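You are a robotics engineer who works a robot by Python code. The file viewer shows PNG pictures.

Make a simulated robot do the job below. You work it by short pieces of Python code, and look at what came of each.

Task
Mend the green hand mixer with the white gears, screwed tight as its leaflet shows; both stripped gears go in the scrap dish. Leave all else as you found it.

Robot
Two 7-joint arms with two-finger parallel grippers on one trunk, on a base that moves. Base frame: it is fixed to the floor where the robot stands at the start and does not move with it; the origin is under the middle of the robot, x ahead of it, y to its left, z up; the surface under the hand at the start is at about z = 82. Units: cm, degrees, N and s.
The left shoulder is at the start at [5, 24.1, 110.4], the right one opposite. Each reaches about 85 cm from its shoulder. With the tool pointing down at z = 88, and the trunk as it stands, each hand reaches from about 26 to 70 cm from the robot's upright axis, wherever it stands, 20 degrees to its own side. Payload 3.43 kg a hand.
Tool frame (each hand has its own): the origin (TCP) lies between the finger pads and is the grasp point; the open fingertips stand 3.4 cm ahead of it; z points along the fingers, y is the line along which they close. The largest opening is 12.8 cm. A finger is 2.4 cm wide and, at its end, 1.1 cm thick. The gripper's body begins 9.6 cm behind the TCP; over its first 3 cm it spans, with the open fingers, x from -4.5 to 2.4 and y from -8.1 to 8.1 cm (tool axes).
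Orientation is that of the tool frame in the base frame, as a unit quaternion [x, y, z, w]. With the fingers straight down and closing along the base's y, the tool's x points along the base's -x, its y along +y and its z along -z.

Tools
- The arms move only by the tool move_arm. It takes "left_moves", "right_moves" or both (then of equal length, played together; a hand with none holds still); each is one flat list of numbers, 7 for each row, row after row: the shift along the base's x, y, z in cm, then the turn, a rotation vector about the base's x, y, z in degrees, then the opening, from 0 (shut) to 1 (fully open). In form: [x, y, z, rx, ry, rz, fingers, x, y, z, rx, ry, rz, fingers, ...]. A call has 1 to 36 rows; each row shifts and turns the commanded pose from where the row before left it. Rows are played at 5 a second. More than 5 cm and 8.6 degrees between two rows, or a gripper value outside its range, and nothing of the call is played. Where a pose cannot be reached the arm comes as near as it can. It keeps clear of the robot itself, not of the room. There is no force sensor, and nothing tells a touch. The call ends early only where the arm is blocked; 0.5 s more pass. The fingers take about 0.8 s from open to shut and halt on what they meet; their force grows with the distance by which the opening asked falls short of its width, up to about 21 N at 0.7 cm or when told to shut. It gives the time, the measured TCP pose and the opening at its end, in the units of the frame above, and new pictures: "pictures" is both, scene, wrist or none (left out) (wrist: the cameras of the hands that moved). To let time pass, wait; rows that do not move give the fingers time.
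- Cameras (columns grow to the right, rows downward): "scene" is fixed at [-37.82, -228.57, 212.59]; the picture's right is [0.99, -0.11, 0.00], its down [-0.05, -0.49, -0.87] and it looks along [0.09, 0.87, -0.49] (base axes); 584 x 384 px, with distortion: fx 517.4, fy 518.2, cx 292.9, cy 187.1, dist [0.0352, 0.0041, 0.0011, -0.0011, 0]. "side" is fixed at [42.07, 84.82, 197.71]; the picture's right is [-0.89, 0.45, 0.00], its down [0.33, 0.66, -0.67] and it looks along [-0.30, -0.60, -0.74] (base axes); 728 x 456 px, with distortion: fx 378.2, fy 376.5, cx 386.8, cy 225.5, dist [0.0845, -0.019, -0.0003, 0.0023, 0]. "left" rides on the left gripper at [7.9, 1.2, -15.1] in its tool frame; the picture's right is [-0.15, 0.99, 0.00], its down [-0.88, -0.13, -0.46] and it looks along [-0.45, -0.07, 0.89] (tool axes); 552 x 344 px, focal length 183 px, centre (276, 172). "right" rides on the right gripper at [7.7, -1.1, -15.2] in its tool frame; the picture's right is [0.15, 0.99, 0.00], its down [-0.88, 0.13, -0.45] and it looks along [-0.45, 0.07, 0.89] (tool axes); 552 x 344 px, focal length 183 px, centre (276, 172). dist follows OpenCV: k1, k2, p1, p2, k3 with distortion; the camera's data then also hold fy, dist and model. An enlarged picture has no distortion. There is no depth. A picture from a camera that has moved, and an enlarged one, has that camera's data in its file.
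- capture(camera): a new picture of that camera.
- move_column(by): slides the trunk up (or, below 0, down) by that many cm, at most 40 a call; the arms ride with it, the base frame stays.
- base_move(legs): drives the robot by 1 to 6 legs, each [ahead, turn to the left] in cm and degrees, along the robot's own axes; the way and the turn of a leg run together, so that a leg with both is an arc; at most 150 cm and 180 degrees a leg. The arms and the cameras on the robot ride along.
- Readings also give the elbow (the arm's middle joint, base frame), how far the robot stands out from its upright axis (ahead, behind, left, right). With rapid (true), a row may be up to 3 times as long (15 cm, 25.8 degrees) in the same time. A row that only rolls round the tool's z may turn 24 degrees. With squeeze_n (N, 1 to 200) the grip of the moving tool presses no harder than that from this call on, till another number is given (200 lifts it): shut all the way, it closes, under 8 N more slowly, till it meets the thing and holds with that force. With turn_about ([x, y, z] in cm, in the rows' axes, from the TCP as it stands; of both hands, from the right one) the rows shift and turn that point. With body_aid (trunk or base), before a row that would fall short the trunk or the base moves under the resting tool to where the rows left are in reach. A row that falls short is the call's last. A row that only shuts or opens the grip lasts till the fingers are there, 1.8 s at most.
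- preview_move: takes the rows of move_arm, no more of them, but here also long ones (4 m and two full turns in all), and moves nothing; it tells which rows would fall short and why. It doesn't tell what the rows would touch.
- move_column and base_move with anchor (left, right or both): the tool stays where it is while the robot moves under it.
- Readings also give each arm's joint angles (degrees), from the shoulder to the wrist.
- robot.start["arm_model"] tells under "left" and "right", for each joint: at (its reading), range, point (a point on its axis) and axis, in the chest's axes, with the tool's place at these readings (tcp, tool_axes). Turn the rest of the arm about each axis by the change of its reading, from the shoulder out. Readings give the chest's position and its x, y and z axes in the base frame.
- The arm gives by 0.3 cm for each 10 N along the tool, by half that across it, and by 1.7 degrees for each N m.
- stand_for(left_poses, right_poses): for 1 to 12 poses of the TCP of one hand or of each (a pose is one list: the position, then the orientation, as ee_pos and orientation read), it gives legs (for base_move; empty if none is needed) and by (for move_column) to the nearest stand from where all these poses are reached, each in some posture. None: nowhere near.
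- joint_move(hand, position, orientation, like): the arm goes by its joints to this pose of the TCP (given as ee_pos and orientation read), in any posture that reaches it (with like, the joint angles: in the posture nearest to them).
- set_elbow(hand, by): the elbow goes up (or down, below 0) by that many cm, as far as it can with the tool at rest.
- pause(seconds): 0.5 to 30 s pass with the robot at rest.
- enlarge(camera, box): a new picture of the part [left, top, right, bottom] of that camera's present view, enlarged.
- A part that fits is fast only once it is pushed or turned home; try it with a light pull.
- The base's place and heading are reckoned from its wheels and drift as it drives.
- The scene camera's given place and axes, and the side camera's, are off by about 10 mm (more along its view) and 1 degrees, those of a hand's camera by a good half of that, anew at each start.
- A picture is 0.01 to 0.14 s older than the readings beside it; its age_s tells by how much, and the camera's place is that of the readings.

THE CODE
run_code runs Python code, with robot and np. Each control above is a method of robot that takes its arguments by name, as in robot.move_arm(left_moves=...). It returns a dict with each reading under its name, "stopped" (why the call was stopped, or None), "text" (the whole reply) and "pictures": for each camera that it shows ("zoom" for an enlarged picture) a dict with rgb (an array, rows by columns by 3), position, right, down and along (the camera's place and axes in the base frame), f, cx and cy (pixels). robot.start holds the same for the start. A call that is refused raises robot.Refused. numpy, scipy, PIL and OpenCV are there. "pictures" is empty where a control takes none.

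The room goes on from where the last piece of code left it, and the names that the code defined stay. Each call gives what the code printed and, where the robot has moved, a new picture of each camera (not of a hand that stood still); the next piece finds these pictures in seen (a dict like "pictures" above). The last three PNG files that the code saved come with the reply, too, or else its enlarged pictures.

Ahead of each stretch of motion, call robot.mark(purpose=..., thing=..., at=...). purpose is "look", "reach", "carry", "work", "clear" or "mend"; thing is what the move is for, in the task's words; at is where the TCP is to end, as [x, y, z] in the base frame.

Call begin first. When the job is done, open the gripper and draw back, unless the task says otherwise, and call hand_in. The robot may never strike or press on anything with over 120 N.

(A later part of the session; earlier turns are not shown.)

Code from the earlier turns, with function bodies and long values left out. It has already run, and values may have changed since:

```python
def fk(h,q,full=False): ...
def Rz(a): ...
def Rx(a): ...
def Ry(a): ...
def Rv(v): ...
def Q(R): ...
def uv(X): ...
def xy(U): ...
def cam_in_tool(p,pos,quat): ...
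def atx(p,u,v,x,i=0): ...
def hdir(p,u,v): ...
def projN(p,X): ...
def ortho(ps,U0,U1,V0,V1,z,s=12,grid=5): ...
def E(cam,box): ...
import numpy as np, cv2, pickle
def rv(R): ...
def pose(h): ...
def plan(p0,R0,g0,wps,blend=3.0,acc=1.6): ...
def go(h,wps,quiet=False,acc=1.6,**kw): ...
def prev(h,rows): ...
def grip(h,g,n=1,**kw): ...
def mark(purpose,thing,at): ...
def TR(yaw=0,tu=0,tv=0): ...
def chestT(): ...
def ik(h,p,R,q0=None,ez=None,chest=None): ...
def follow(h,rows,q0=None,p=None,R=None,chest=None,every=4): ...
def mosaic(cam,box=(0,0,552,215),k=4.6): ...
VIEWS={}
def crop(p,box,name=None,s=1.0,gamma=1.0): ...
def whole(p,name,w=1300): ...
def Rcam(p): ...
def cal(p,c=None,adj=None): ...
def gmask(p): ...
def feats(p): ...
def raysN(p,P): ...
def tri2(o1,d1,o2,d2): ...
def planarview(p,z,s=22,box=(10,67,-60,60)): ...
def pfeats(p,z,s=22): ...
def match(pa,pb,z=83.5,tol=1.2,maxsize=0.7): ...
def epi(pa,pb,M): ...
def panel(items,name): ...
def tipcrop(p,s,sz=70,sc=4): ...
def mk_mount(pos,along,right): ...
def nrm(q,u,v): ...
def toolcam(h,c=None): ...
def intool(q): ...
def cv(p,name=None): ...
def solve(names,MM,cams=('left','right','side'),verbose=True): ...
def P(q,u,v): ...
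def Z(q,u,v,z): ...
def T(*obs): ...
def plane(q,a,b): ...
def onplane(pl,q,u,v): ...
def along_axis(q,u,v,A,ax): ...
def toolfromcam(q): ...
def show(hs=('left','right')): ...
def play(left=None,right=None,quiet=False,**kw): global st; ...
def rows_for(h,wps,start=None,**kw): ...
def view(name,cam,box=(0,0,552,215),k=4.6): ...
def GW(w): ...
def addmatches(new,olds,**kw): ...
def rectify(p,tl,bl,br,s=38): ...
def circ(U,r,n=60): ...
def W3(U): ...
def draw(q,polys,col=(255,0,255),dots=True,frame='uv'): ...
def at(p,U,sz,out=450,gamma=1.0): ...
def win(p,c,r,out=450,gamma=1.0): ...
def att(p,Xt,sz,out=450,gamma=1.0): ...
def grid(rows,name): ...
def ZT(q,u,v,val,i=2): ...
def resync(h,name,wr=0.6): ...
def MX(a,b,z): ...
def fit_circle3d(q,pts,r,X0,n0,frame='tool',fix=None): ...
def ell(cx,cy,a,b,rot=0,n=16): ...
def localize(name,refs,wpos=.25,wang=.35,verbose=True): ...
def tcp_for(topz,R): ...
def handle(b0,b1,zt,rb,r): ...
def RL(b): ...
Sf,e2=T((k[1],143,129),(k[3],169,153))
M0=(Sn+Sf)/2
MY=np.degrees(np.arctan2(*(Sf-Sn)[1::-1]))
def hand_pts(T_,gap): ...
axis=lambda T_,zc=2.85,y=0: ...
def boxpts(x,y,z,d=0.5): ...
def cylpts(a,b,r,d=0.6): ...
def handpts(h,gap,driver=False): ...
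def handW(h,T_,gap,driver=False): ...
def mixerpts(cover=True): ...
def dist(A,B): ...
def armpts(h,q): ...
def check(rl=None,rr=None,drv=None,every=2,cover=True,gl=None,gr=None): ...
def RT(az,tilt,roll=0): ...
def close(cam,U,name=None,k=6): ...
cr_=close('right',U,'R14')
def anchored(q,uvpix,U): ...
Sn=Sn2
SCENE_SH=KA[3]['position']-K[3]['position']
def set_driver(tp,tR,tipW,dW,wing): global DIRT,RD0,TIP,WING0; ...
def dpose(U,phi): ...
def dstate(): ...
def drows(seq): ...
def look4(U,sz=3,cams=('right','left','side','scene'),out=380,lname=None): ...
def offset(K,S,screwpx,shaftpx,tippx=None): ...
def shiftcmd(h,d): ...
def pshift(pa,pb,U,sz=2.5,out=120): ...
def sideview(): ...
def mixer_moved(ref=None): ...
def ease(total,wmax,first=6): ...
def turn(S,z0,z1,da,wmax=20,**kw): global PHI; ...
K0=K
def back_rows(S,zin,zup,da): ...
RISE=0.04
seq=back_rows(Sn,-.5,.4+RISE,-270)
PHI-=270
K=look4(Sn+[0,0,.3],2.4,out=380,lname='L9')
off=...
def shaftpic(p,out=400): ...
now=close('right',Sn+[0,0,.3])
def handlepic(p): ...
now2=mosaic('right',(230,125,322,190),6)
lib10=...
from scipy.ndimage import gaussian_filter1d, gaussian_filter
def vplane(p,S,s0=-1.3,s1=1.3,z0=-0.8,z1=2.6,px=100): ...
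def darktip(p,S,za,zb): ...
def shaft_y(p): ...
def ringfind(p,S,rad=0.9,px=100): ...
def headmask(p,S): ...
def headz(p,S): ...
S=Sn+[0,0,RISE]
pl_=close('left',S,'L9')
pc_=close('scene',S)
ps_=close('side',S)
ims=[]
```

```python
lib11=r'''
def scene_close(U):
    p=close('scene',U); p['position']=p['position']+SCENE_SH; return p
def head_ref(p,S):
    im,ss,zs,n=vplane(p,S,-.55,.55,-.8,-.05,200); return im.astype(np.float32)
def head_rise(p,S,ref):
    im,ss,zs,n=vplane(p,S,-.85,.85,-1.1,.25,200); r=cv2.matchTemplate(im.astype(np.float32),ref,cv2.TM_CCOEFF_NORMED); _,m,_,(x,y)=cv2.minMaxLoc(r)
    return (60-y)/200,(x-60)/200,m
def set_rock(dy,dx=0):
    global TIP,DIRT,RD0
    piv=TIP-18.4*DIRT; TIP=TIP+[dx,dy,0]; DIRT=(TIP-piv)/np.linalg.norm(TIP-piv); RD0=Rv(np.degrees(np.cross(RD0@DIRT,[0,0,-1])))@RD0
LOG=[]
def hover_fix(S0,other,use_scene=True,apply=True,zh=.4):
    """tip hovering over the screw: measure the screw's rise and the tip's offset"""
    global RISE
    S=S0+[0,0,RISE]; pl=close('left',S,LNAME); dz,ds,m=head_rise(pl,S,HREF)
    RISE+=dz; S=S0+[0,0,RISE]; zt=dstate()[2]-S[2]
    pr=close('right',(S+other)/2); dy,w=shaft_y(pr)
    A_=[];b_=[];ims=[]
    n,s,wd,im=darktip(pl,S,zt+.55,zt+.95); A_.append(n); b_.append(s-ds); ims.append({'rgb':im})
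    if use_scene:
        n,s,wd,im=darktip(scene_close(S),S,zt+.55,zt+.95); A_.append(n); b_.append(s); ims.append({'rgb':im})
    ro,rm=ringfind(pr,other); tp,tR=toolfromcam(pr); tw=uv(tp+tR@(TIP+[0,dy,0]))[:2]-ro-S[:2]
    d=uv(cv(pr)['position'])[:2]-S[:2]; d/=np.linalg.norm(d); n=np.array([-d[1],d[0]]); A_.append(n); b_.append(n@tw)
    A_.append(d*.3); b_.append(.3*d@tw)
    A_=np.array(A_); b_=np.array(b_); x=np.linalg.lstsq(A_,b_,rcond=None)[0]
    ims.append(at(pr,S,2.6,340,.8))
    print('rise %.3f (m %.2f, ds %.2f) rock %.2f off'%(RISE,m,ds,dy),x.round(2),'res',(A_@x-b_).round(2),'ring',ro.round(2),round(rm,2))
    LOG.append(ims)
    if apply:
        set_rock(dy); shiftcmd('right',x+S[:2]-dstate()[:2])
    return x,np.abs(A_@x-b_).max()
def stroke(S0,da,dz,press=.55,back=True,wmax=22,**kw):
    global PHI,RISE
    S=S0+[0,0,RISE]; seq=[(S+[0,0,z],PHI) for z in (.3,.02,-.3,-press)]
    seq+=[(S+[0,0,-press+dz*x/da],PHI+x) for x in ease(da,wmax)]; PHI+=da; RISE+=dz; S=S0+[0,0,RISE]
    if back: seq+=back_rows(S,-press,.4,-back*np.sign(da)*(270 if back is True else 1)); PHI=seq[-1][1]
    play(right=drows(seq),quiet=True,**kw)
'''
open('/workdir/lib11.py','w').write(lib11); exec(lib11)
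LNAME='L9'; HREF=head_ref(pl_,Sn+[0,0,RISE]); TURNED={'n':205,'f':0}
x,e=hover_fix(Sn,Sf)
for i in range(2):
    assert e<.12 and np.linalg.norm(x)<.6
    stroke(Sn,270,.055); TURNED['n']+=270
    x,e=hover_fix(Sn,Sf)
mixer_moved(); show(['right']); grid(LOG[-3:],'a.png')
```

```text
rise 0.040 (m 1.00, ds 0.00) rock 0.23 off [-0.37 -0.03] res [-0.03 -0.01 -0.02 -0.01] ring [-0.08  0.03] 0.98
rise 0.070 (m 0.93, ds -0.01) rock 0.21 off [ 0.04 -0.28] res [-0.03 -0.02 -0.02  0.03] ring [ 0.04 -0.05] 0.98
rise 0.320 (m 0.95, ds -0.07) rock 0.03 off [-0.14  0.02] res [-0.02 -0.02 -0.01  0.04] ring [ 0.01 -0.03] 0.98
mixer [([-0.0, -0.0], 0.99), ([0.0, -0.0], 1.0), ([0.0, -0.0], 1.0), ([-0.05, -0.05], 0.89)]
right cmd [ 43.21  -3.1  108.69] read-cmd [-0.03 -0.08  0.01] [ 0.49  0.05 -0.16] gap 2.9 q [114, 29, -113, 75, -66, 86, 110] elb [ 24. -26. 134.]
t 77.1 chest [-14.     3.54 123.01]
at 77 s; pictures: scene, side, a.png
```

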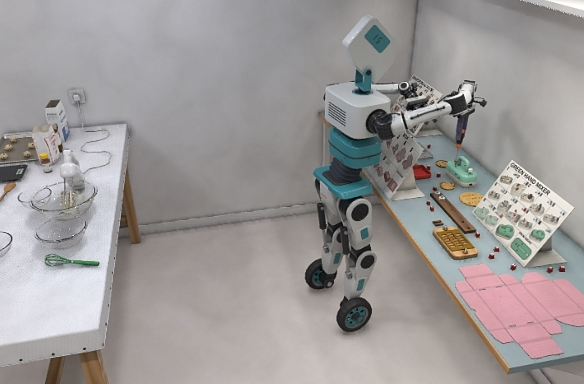

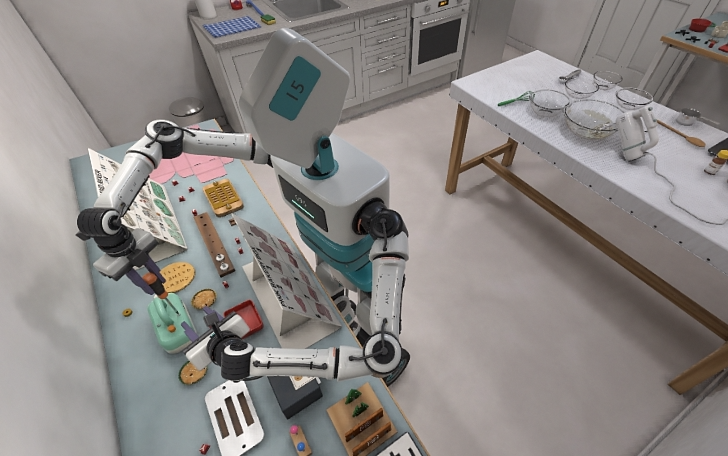

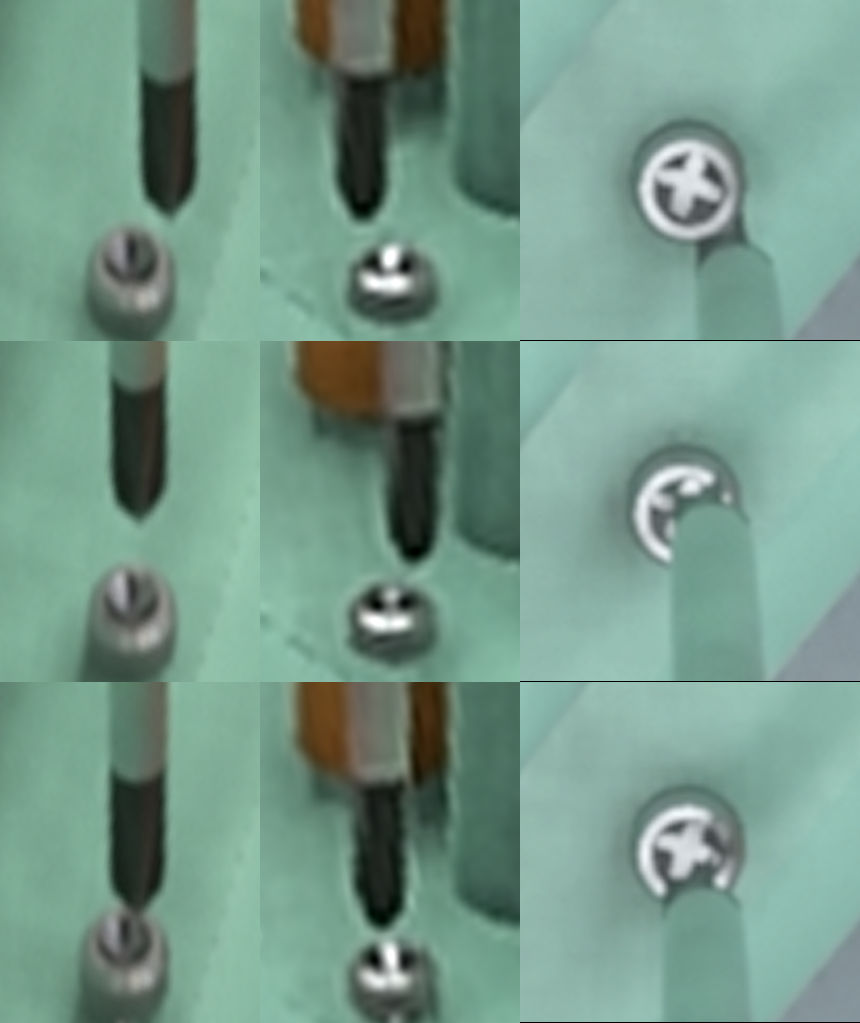

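```python
K=look4(Sn+[0,0,.3],2.4,out=380,lname='L9')
sc_=scene_close(Sn); 
grid([K,[at(sc_,M0,10,760,.8),at(close('side',M0),M0,10,760,.8)]],'a.png')
print(TIP,DIRT)
```

```text
[-0.05 -0.13 18.89] [-0.   -0.01  1.  ]
at 77 s; pictures: a.png
```

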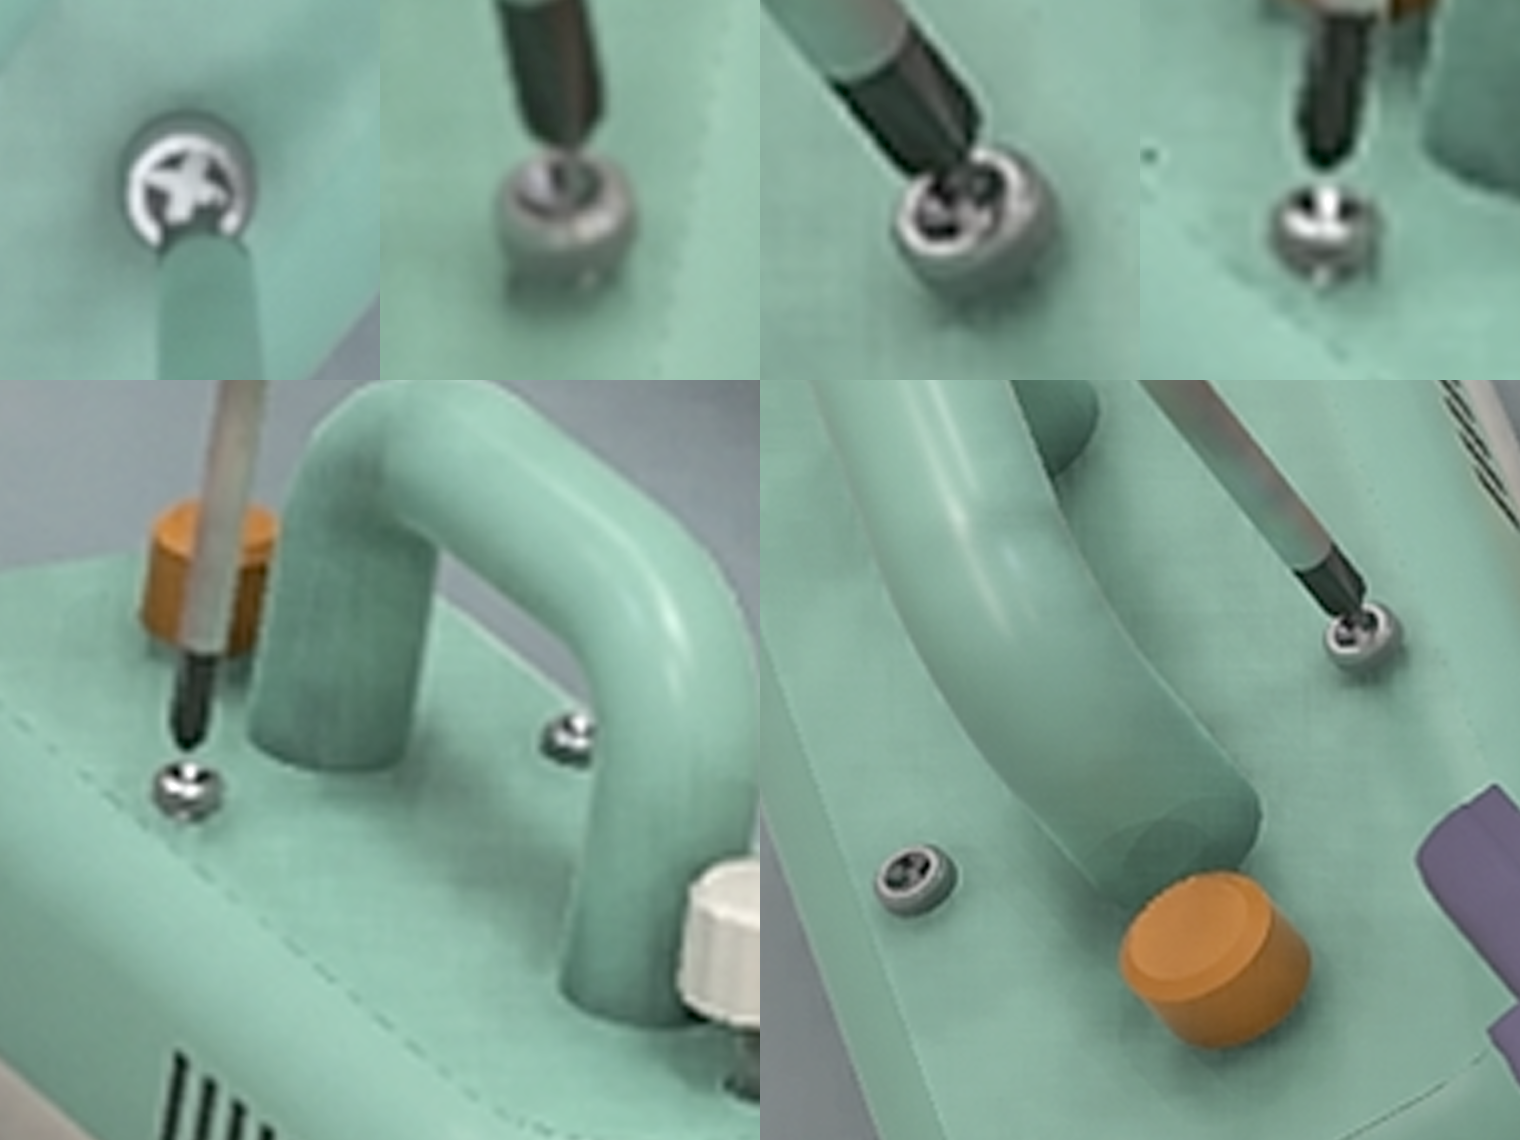

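```python
def snap(S,tag=''):
    pl=close('left',S,LNAME); sc_=scene_close(S); sd_=close('side',S)
    return [{'rgb':vplane(p,S,-.9,.9,-1.0,1.8,150)[0]} for p in (sc_,pl,sd_)]
r0=snap(Sn)
stroke(Sn,135,.05,back=False)
r1=snap(Sn)
S=Sn+[0,0,RISE]
play(right=drows([(S+[0,0,-.55+.05*x/135],PHI+x) for x in ease(135,22)])); PHI+=135; RISE+=.05; TURNED['n']+=270
r2=snap(Sn)
def lines(r):
    out=[]
    for q in r:
        im=q['rgb'].copy()
        for z in (0,.25,.5): im[int((1.8-z)*150),:25]=(255,0,255); im[int((1.8-z)*150),-25:]=(255,0,255)
        out.append({'rgb':im})
    return out
grid([lines([r0[0],r1[0],r2[0]])+lines([r0[1],r1[1],r2[1]])],'a.png')
```

```text
right cmd [ 43.29  -3.15 108.04] read-cmd [-0.02 -0.06  0.06] [ 0.49 -0.22  0.03] gap 2.9 q [102, 32, -94, 76, -80, 95, -157] elb [ 25. -27. 129.]
t 82.3 chest [-14.21   3.55 122.91]
at 82 s; pictures: scene, right, side, a.png
```

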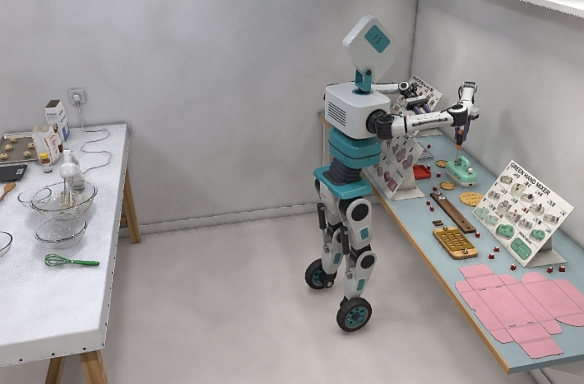

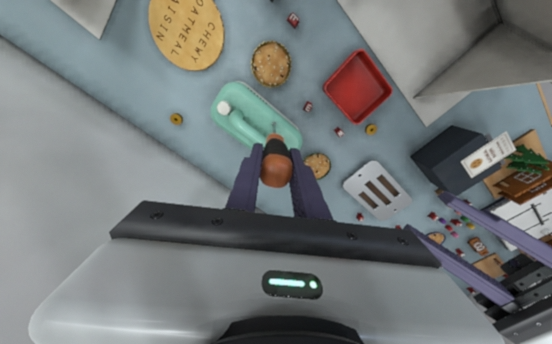

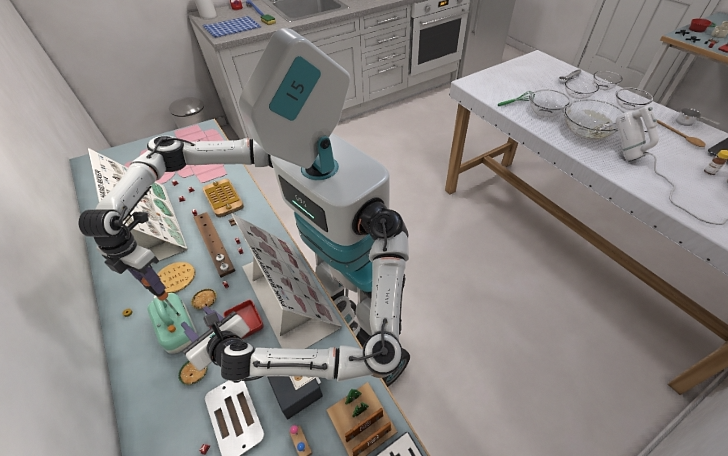

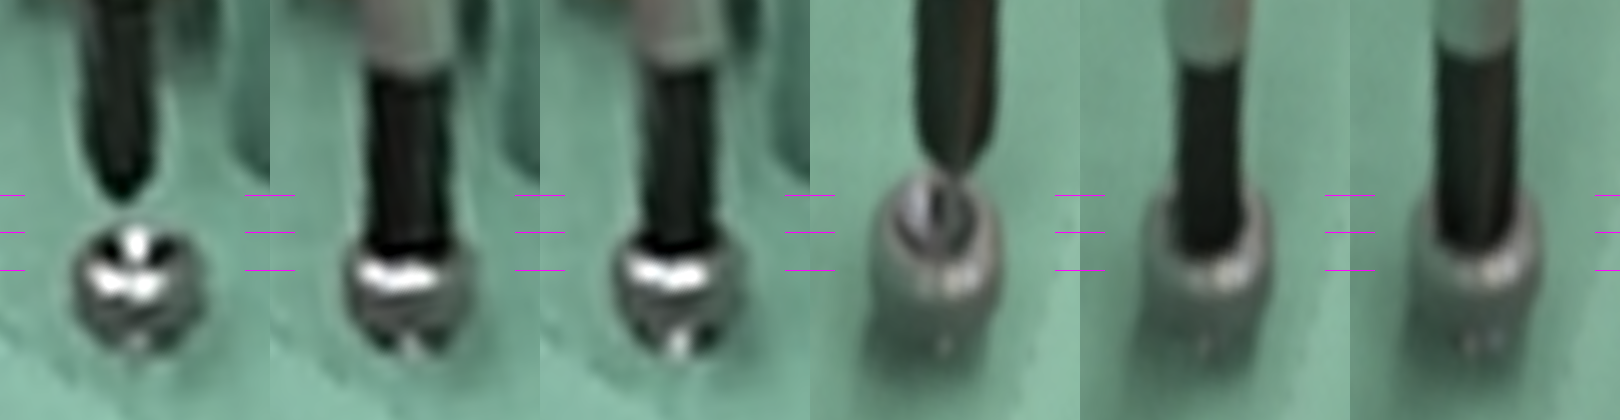

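```python
def rimz(p,S0):
    im,ss,zs,n=vplane(p,S0,-.5,.5,-.9,.9,200); f=im.astype(float); w=np.maximum(f.min(2)-165,0)*(ss[None]<-.1)
    pr=w.sum(1); i=np.argmax(gaussian_filter1d(pr,10)); sl=slice(max(0,i-25),i+25); return float((pr[sl]*zs[sl]).sum()/pr[sl].sum())
RIM0=rimz(K0[3],Sn)-0.01
print('rim0',RIM0,[round(rimz(p,Sn)-RIM0,3) for p in (pc_,sc_,scene_close(Sn))])
def hover_fix(S0,other,use_scene=True,apply=True,gauge=None):
    global RISE
    sc_=scene_close(S0+[0,0,.5]); sd_=close('side',S0+[0,0,.5])
    RISE=(gauge or (lambda: rimz(sc_,S0)-RIM0))(); S=S0+[0,0,RISE]; zt=dstate()[2]-S[2]
    pr=close('right',(S+other)/2); dy,w=shaft_y(pr)
    A_=[];b_=[];ims=[]
    n,s,wd,im=darktip(sd_,S,zt+.6,zt+.95); A_.append(n); b_.append(s); ims.append({'rgb':im})
    if use_scene:
        n,s,wd,im=darktip(sc_,S,zt+.55,zt+.95); A_.append(n); b_.append(s); ims.append({'rgb':im})
    ro,rm=ringfind(pr,other); tp,tR=toolfromcam(pr); tw=uv(tp+tR@(TIP+[0,dy,0]))[:2]-ro-S[:2]
    d=uv(cv(pr)['position'])[:2]-S[:2]; d/=np.linalg.norm(d); n=np.array([-d[1],d[0]]); A_.append(n); b_.append(n@tw)
    A_.append(d*.3); b_.append(.3*d@tw)
    A_=np.array(A_); b_=np.array(b_); x=np.linalg.lstsq(A_,b_,rcond=None)[0]
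    ims.append(at(pr,S,2.6,340,.8))
    print('rise %.3f rock %.2f off'%(RISE,dy),x.round(2),'res',(A_@x-b_).round(2),'ring',ro.round(2),round(rm,2))
    LOG.append(ims)
    if apply: set_rock(dy); shiftcmd('right',x+S[:2]-dstate()[:2])
    return x,np.abs(A_@x-b_).max()
RISE=rimz(scene_close(Sn),Sn)-RIM0; zin=dstate()[2]-Sn[2]-RISE; print(zin)
seq=back_rows(Sn+[0,0,RISE],zin,.4,-270); play(right=drows(seq),quiet=True); PHI=seq[-1][1]
x,e=hover_fix(Sn,Sf)
assert e<.12 and np.linalg.norm(x)<.6
stroke(Sn,270,.08); TURNED['n']+=270
x,e=hover_fix(Sn,Sf)
grid([LOG[-2]+LOG[-1]],'a.png')
```

```text
rim0 -0.2146694513978958 [0.035, 0.145, 0.207]
-0.3372663453885227
rise 0.222 rock 0.01 off [0.05 0.03] res [-0.02 -0.02 -0.01  0.03] ring [0.   0.03] 0.98
rise 0.272 rock 0.02 off [ 0.02 -0.16] res [-0.03 -0.02 -0.02  0.04] ring [ 0.   -0.04] 0.98
at 93 s; pictures: scene, right, side, a.png
```

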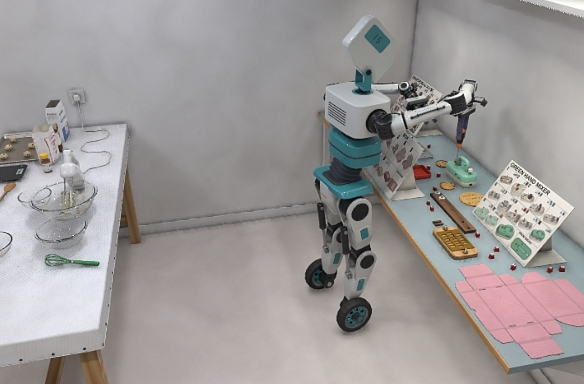

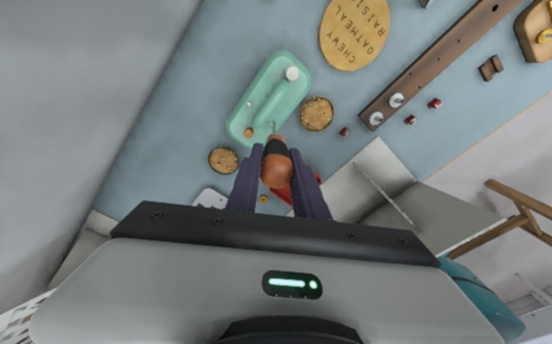

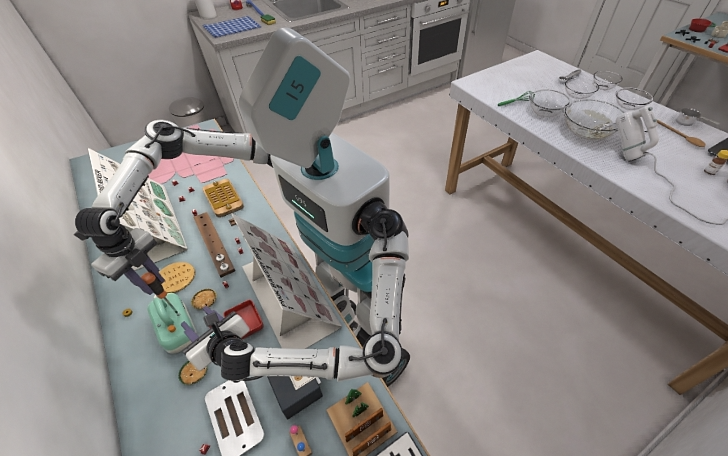

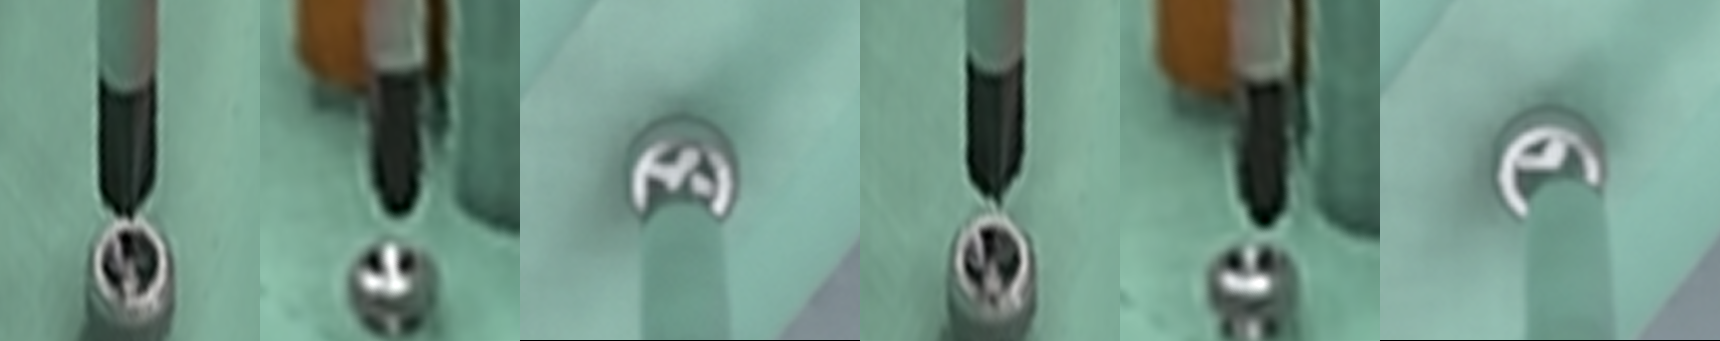

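```python
for i in range(5):
    assert e<.12 and np.linalg.norm(x)<.6
    r_prev=RISE
    stroke(Sn,270,.06); TURNED['n']+=270
    x,e=hover_fix(Sn,Sf)
    if RISE-r_prev<.03: break
print(TURNED); mixer_moved(); show(['right'])
grid([sum([l[1:] for l in LOG[-3:]],[])],'a.png')
```

```text
rise 0.334 rock 0.02 off [-0.1   0.04] res [-0.01 -0.01 -0.01  0.03] ring [-0.04 -0.01] 0.98
rise 0.398 rock 0.01 off [ 0.07 -0.05] res [-0.04 -0.03 -0.03  0.04] ring [-0.01 -0.03] 0.98
rise 0.379 rock 0.01 off [-0.06  0.11] res [-0.02 -0.02 -0.01  0.03] ring [-0.05 -0.06] 0.98
{'n': 2095, 'f': 0}
mixer [([-0.03, -0.04], 0.98), ([-0.02, -0.01], 0.99), ([0.0, -0.0], 0.98), ([-0.05, -0.02], 0.97)]
right cmd [ 43.28  -3.02 109.03] read-cmd [-0.19 -0.07 -0.27] [ 0.38  0.12 -0.05] gap 2.9 q [116, 28, -116, 75, -64, 84, 110] elb [ 24. -26. 135.]
t 115.4 chest [-14.11   3.61 123.01]
at 115 s; pictures: scene, side, a.png
```

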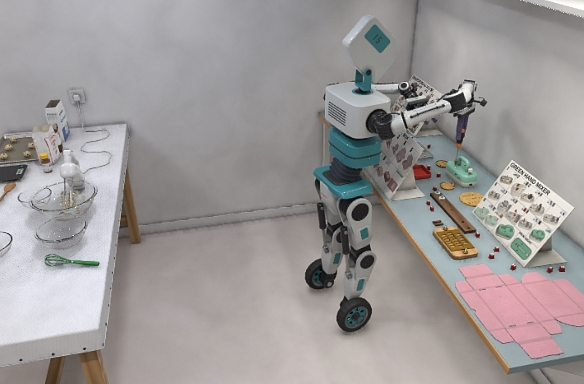

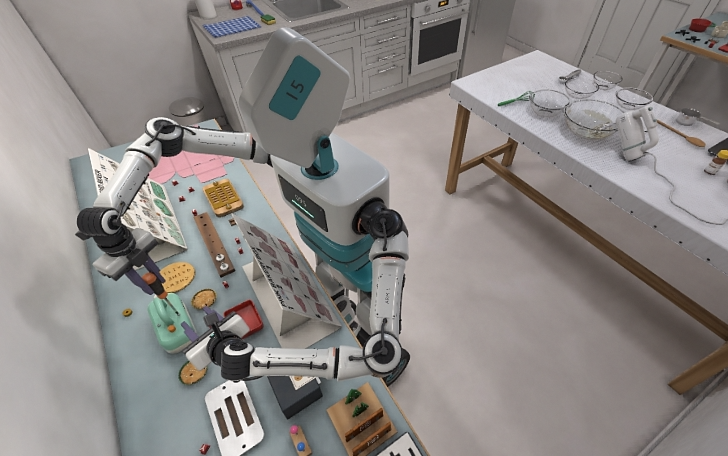

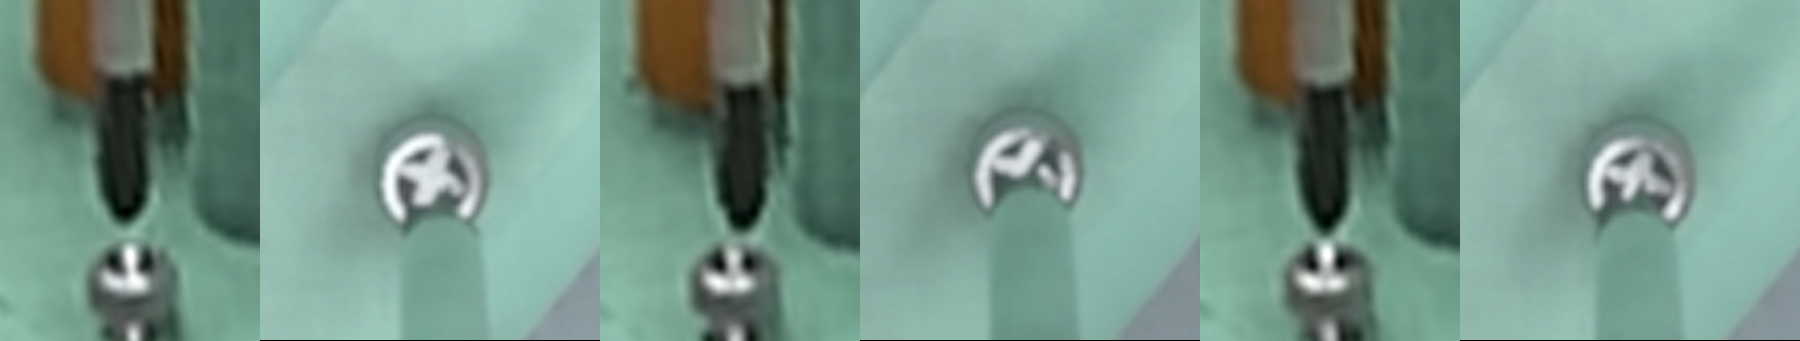

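```python
SnUp=Sn+[0,0,RISE]; RISE_N=RISE; PHI_N=PHI
Sf=Sn+Rz(MY)@[5.81,0,0]; print(Sf)
sd_=close('side',Sf); sc_=scene_close(Sf)
print('side',ringfind(sd_,Sf),ringfind(sd_,SnUp)); RIM0F=rimz(sc_,Sf); print(RIM0F)
PHI=MY-90; RISE=0
p1,R1_=dpose(Sn+[0.3,0,6.3],PHI+15); p2,R2_=dpose(Sf+[-0.3,0,6.3],PHI+5); p3,R3_=dpose(Sf+[0,0,2],PHI); p4,_=dpose(Sf+[0,0,.4],PHI)
rr=rows_for('right',[dict(p=p1,R=R1_,b=1.2,v=3),dict(p=p2,R=R2_,b=1.2,v=3),dict(p=p3,R=R3_,b=.5,v=2.5),dict(p=p4,v=.8)]); check(None,rr,'right',gr=2.9,every=1)
```

```text
[49.1  -2.81 89.28]
side (array([-0.03,  0.03]), 0.8078578114509583) (array([-0.13,  0.1 ]), 0.6446701288223267)
-0.13558059521761656
0 L [ 36.  18. 109.] R [ 43.  -3. 110.] L-R 16.3 leaflets 10.3 17.2 mixer 21.8 1.6 q7 122 111
1 L [ 36.  18. 109.] R [ 43.  -3. 112.] L-R 16.5 leaflets 10.3 17.6 mixer 21.8 1.5 q7 122 114
2 L [ 36.  18. 109.] R [ 44.  -3. 114.] L-R 16.7 leaflets 10.3 17.7 mixer 21.8 1.7 q7 122 117
3 L [ 36.  18. 109.] R [ 47.  -3. 114.] L-R 17.4 leaflets 10.3 17.2 mixer 21.8 1.2 q7 122 116
4 L [ 36.  18. 109.] R [ 49.  -3. 114.] L-R 18.1 leaflets 10.3 16.6 mixer 21.8 1.6 q7 122 117
5 L [ 36.  18. 109.] R [ 49.  -3. 112.] L-R 18.1 leaflets 10.3 16.2 mixer 21.8 1.4 q7 122 120
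6 L [ 36.  18. 109.] R [ 49.  -3. 110.] L-R 18.0 leaflets 10.3 15.9 mixer 21.8 1.5 q7 122 122
7 L [ 36.  18. 109.] R [ 49.  -3. 109.] L-R 18.0 leaflets 10.3 15.8 mixer 21.8 1.5 q7 122 122
8 L [ 36.  18. 109.] R [ 49.  -3. 109.] L-R 17.8 leaflets 10.3 15.7 mixer 21.8 1.5 q7 122 122
at 115 s; pictures: 604_zoom.png, 606_zoom.png, 607_zoom.png
```

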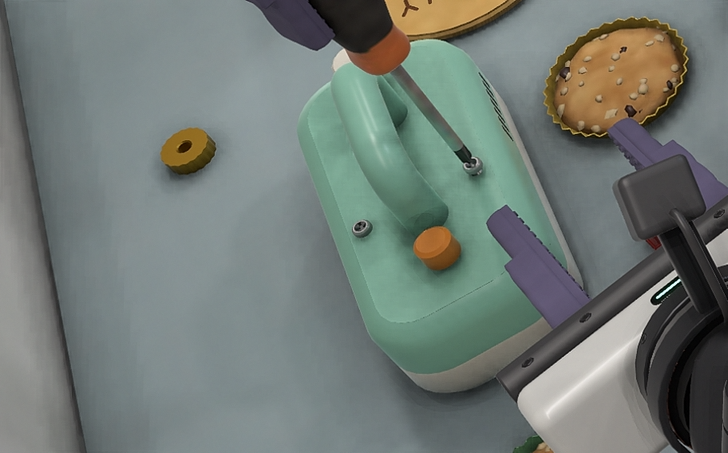

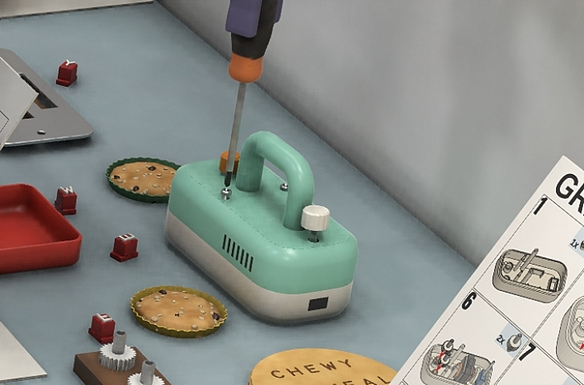

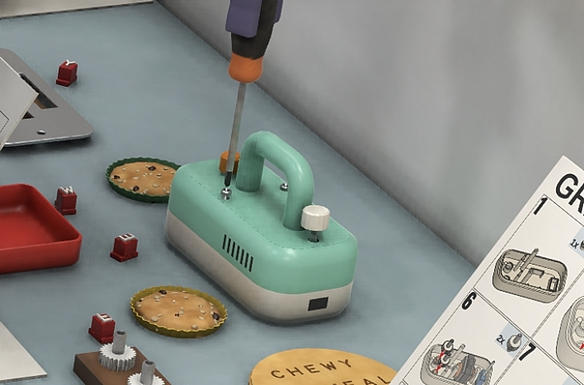

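```python
mark('reach','far screw of the green hand mixer',p4)
play(right=rr)
gf=lambda: rimz(scene_close(Sf),Sf)-RIM0F
x,e=hover_fix(Sf,SnUp,use_scene=False,gauge=gf)
K=look4(Sf+[0,0,.3],2.4,out=380,lname=None); grid([K],'a.png')
```

```text
right cmd [ 49.12  -2.83 108.57] read-cmd [-0.14  0.12 -0.16] [ 0.34  0.19 -0.2 ] gap 2.9 q [111, 20, -117, 53, -62, 87, 122] elb [ 25. -21. 133.]
t 117.7 chest [-14.13   3.61 123.01] 
rise -0.004 rock 0.01 off [-0.13 -0.  ] res [-0.03 -0.03 -0.  ] ring [-0.04  0.02] 0.98
at 118 s; pictures: scene, right, side, a.png
```

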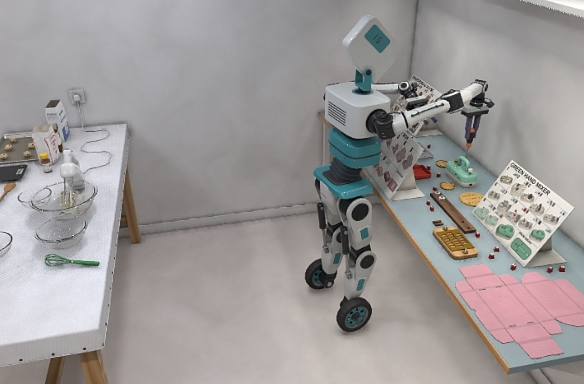

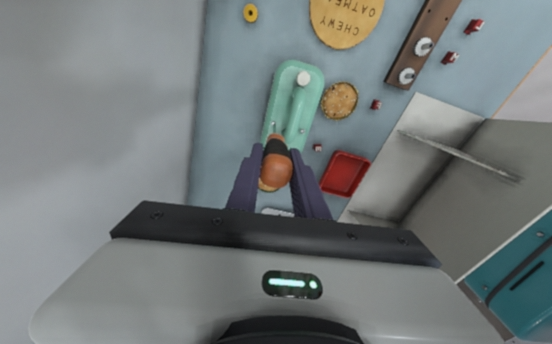

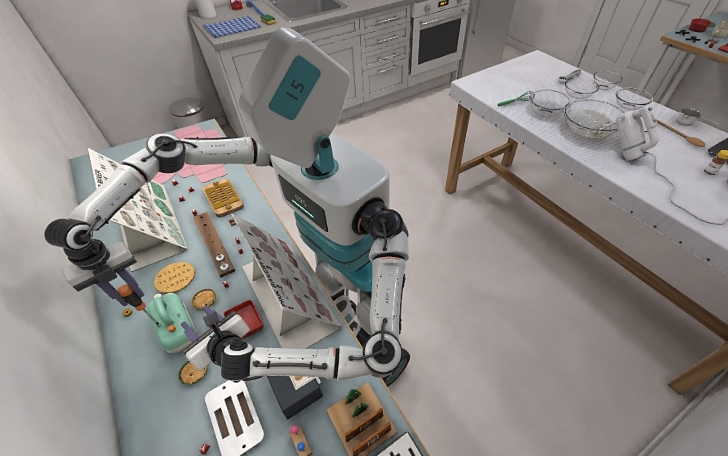

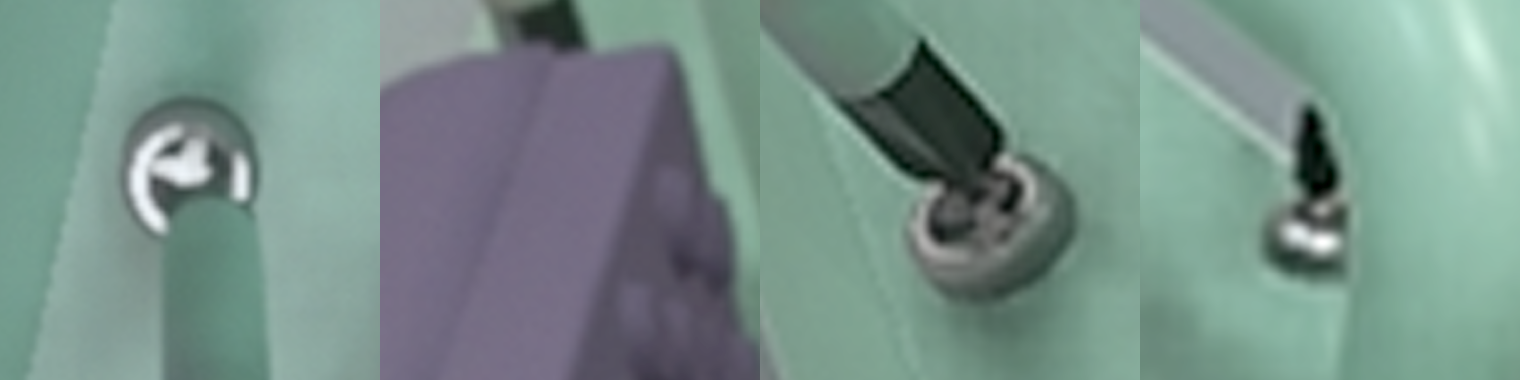

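```python
mark('work','far screw of the green hand mixer',dpose(Sf,PHI)[0])
shiftcmd('right',[0,0,-.12])
for i in range(7):
    assert e<.12 and np.linalg.norm(x)<.5
    r_prev=RISE
    stroke(Sf,270,.06,press=.55); TURNED['f']+=270
    x,e=hover_fix(Sf,SnUp,use_scene=False,gauge=gf)
    if i==0: mixer_moved()
    if RISE-r_prev<.02: break
print(TURNED); mixer_moved(); show(['right'])
K=look4(Sf+[0,0,.3],2.4,cams=('right','side','scene'),out=380); grid([K],'a.png')
```

```text
rise 0.046 rock 0.01 off [0.16 0.01] res [-0.03 -0.03 -0.  ] ring [-0.03 -0.05] 0.98
mixer [([-0.03, -0.04], 0.97), ([0.37, -1.12], 0.45), ([0.0, -0.0], 0.98), ([-0.05, -0.02], 0.97)]
rise 0.097 rock 0.02 off [ 0.04 -0.01] res [-0.04 -0.04  0.  ] ring [-0.21  0.02] 0.98
rise 0.152 rock 0.02 off [-0.12  0.05] res [-0.03 -0.03  0.  ] ring [-0.1  -0.04] 0.98
rise 0.216 rock -0.00 off [ 0.1  -0.08] res [-0.04 -0.04  0.  ] ring [-0.16 -0.05] 0.97
rise 0.251 rock 0.01 off [-0.14 -0.03] res [-0.03 -0.03  0.  ] ring [-0.11  0.04] 0.98
rise 0.323 rock -0.00 off [ 0.09 -0.02] res [-0.04 -0.04 -0.  ] ring [-0.04 -0.01] 0.98
rise 0.352 rock 0.01 off [-0.02 -0.01] res [-0.04 -0.04  0.  ] ring [-0.21  0.18] 0.98
{'n': 2095, 'f': 1890}
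mixer [([0.0, -0.08], 0.97), ([0.17, -1.12], 0.5), ([-0.02, -0.07], 0.98), ([-0.04, -0.06], 0.93)]
right cmd [ 49.1   -2.83 108.95] read-cmd [-0.09 -0.14 -0.46] [ 0.49 -0.15 -0.27] gap 2.9 q [111, 20, -118, 54, -62, 86, 123] elb [ 25. -21. 133.]
t 169.4 chest [-14.17   3.65 123.11]
at 169 s; pictures: scene, side, a.png
```

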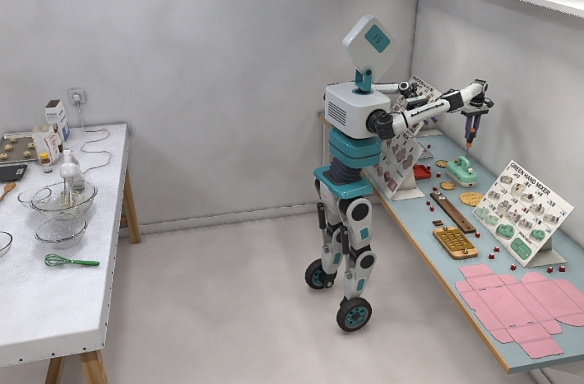

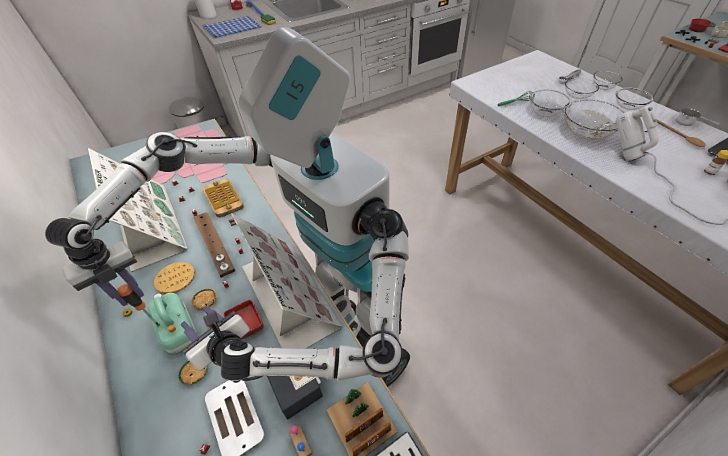

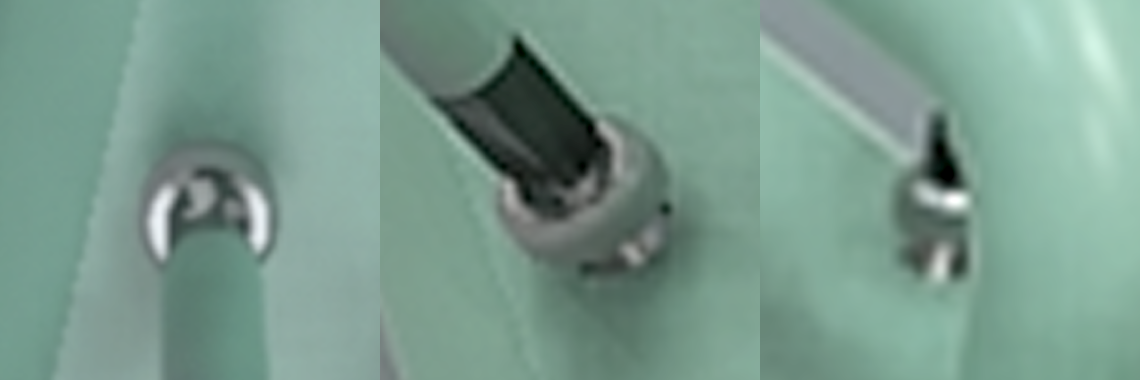

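```python
shiftcmd('right',[0,0,-.42])
def stroke(S0,da,dz,press=.5,back=True,wmax=22,**kw):
    global PHI,RISE
    S=S0+[0,0,RISE+dz/2]; z0=dstate()[2]-S[2]
    seq=[(S+[0,0,z],PHI) for z in (min(z0,.3),min(z0,.02),-.3,-press)]
    seq+=[(S+[0,0,-press],PHI+x) for x in ease(da,wmax)]; PHI+=da; RISE+=dz
    if back:
        seq+=[(S+[0,0,z],PHI) for z in (-.15,.3,.45)]+[(S+[0,0,.45],PHI+x) for x in ease(-np.sign(da)*270,23.5,8)]; PHI=seq[-1][1]
    play(right=drows(seq),quiet=True,**kw)
for i in range(3):
    r_prev=RISE
    stroke(Sf,270,.04); TURNED['f']+=270
    x,e=hover_fix(Sf,SnUp,use_scene=False,gauge=gf); show(['right'])
    assert e<.12 and np.linalg.norm(x)<.5
    if RISE-r_prev<.02: break
print(TURNED)
sc_=scene_close(M0); sd_=close('side',M0)
grid([[at(sc_,M0,10,700,.8),at(sd_,M0,10,700,.8)]],'a.png')
```

```text
rise -0.615 rock -0.19 off [ 0.63 -0.39] res [-0.37 -0.37  0.01] ring [-0.81  0.29] 0.25
right cmd [ 49.55  -3.25 108.99] read-cmd [-0.49  0.35  0.  ] [ 0.32  0.04 -0.11] gap 2.92 q [112, 20, -117, 54, -62, 87, 123] elb [ 25. -21. 133.]
t 177.0 chest [-14.17   3.65 123.17] 
Traceback (most recent call last):
  File "code71", line 15, in <module>
    assert e<.12 and np.linalg.norm(x)<.5
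           ^^^^^^^^^^^^^^^^^^^^^^^^^^^^^^
AssertionError
at 177 s; pictures: scene, right, side, 738_zoom.png, 740_zoom.png, 741_zoom.png
```

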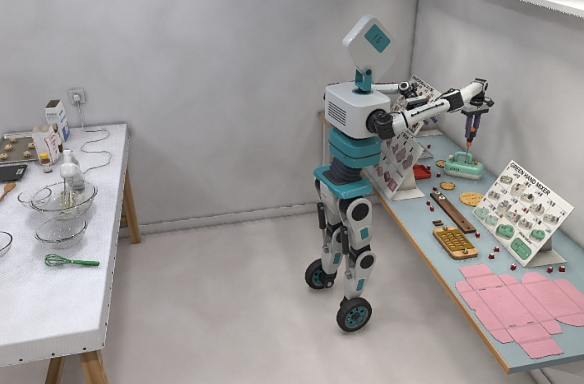

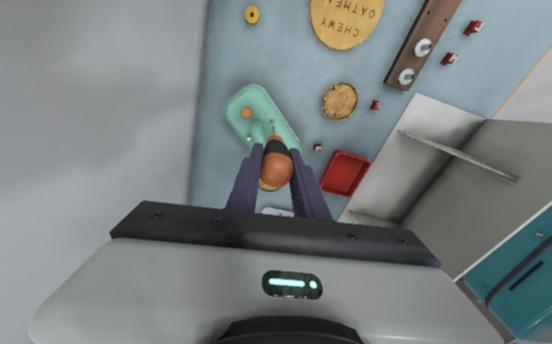

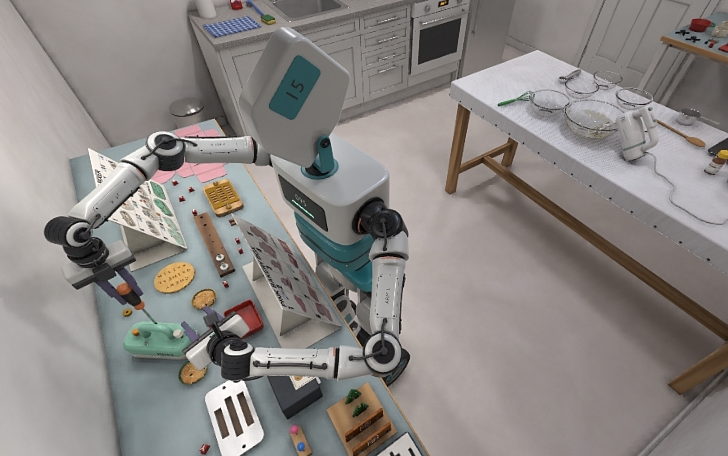

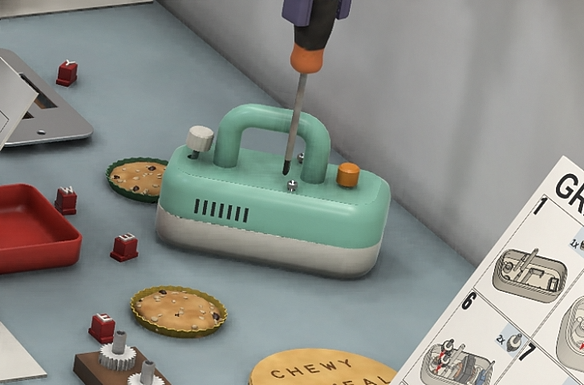

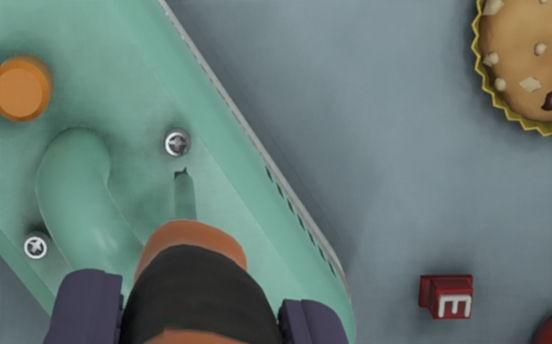

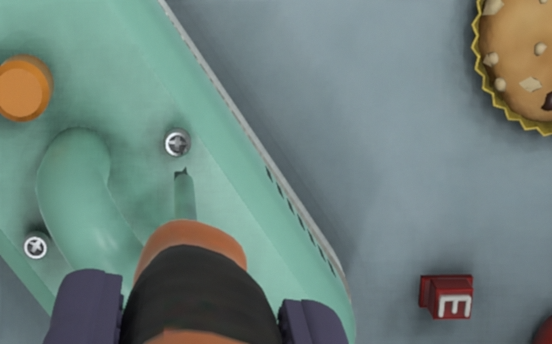

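```python
set_rock(0.19)
view('R15','right'); addmatches('R15',['R1','R2','S2','R12','R14','L1','L0']); localize('R15',['R1','R2','S2','R12','R14','L1','L0'])
whole(VIEWS['R15'],'a.png')
view('S8','side',(100,270,260,400),6); whole(VIEWS['S8'],'b.png',1000)
sc_=scene_close([50,-1,89]); c_=at(sc_,[50,-1,90],11,900,.8); grid([[c_]],'c.png')
for n,U in dict(cookieG=[45.3,13.4,82.6],cookieY=[36.2,-9.8,82.6],E=[36.9,1.6,83.8],W=[35.8,11.4,83.8],nut=[57.6,-17.8,83]).items(): print(n,pshift(VIEWS['R14'],VIEWS['R15'],np.array(U),4,160))
```

```text
R15 {'R1': 61, 'R2': 131, 'S2': 80, 'R12': 99, 'R14': 80, 'L1': 7, 'L0': 28}
adj R15 [ 0.04 -0.02 -0.16 -0.11  0.09  0.05] sd [0.04 0.06 0.02 0.07 0.05 0.02]
cookieG ([2.01, -1.76], 0.17)
cookieY ([1.09, 2.35], 0.3)
E ([0.78, -0.51], 0.6)
W ([-1.42, -1.64], 0.23)
nut ([1.31, -0.69], 0.51)
at 177 s; pictures: a.png, b.png, c.png
```

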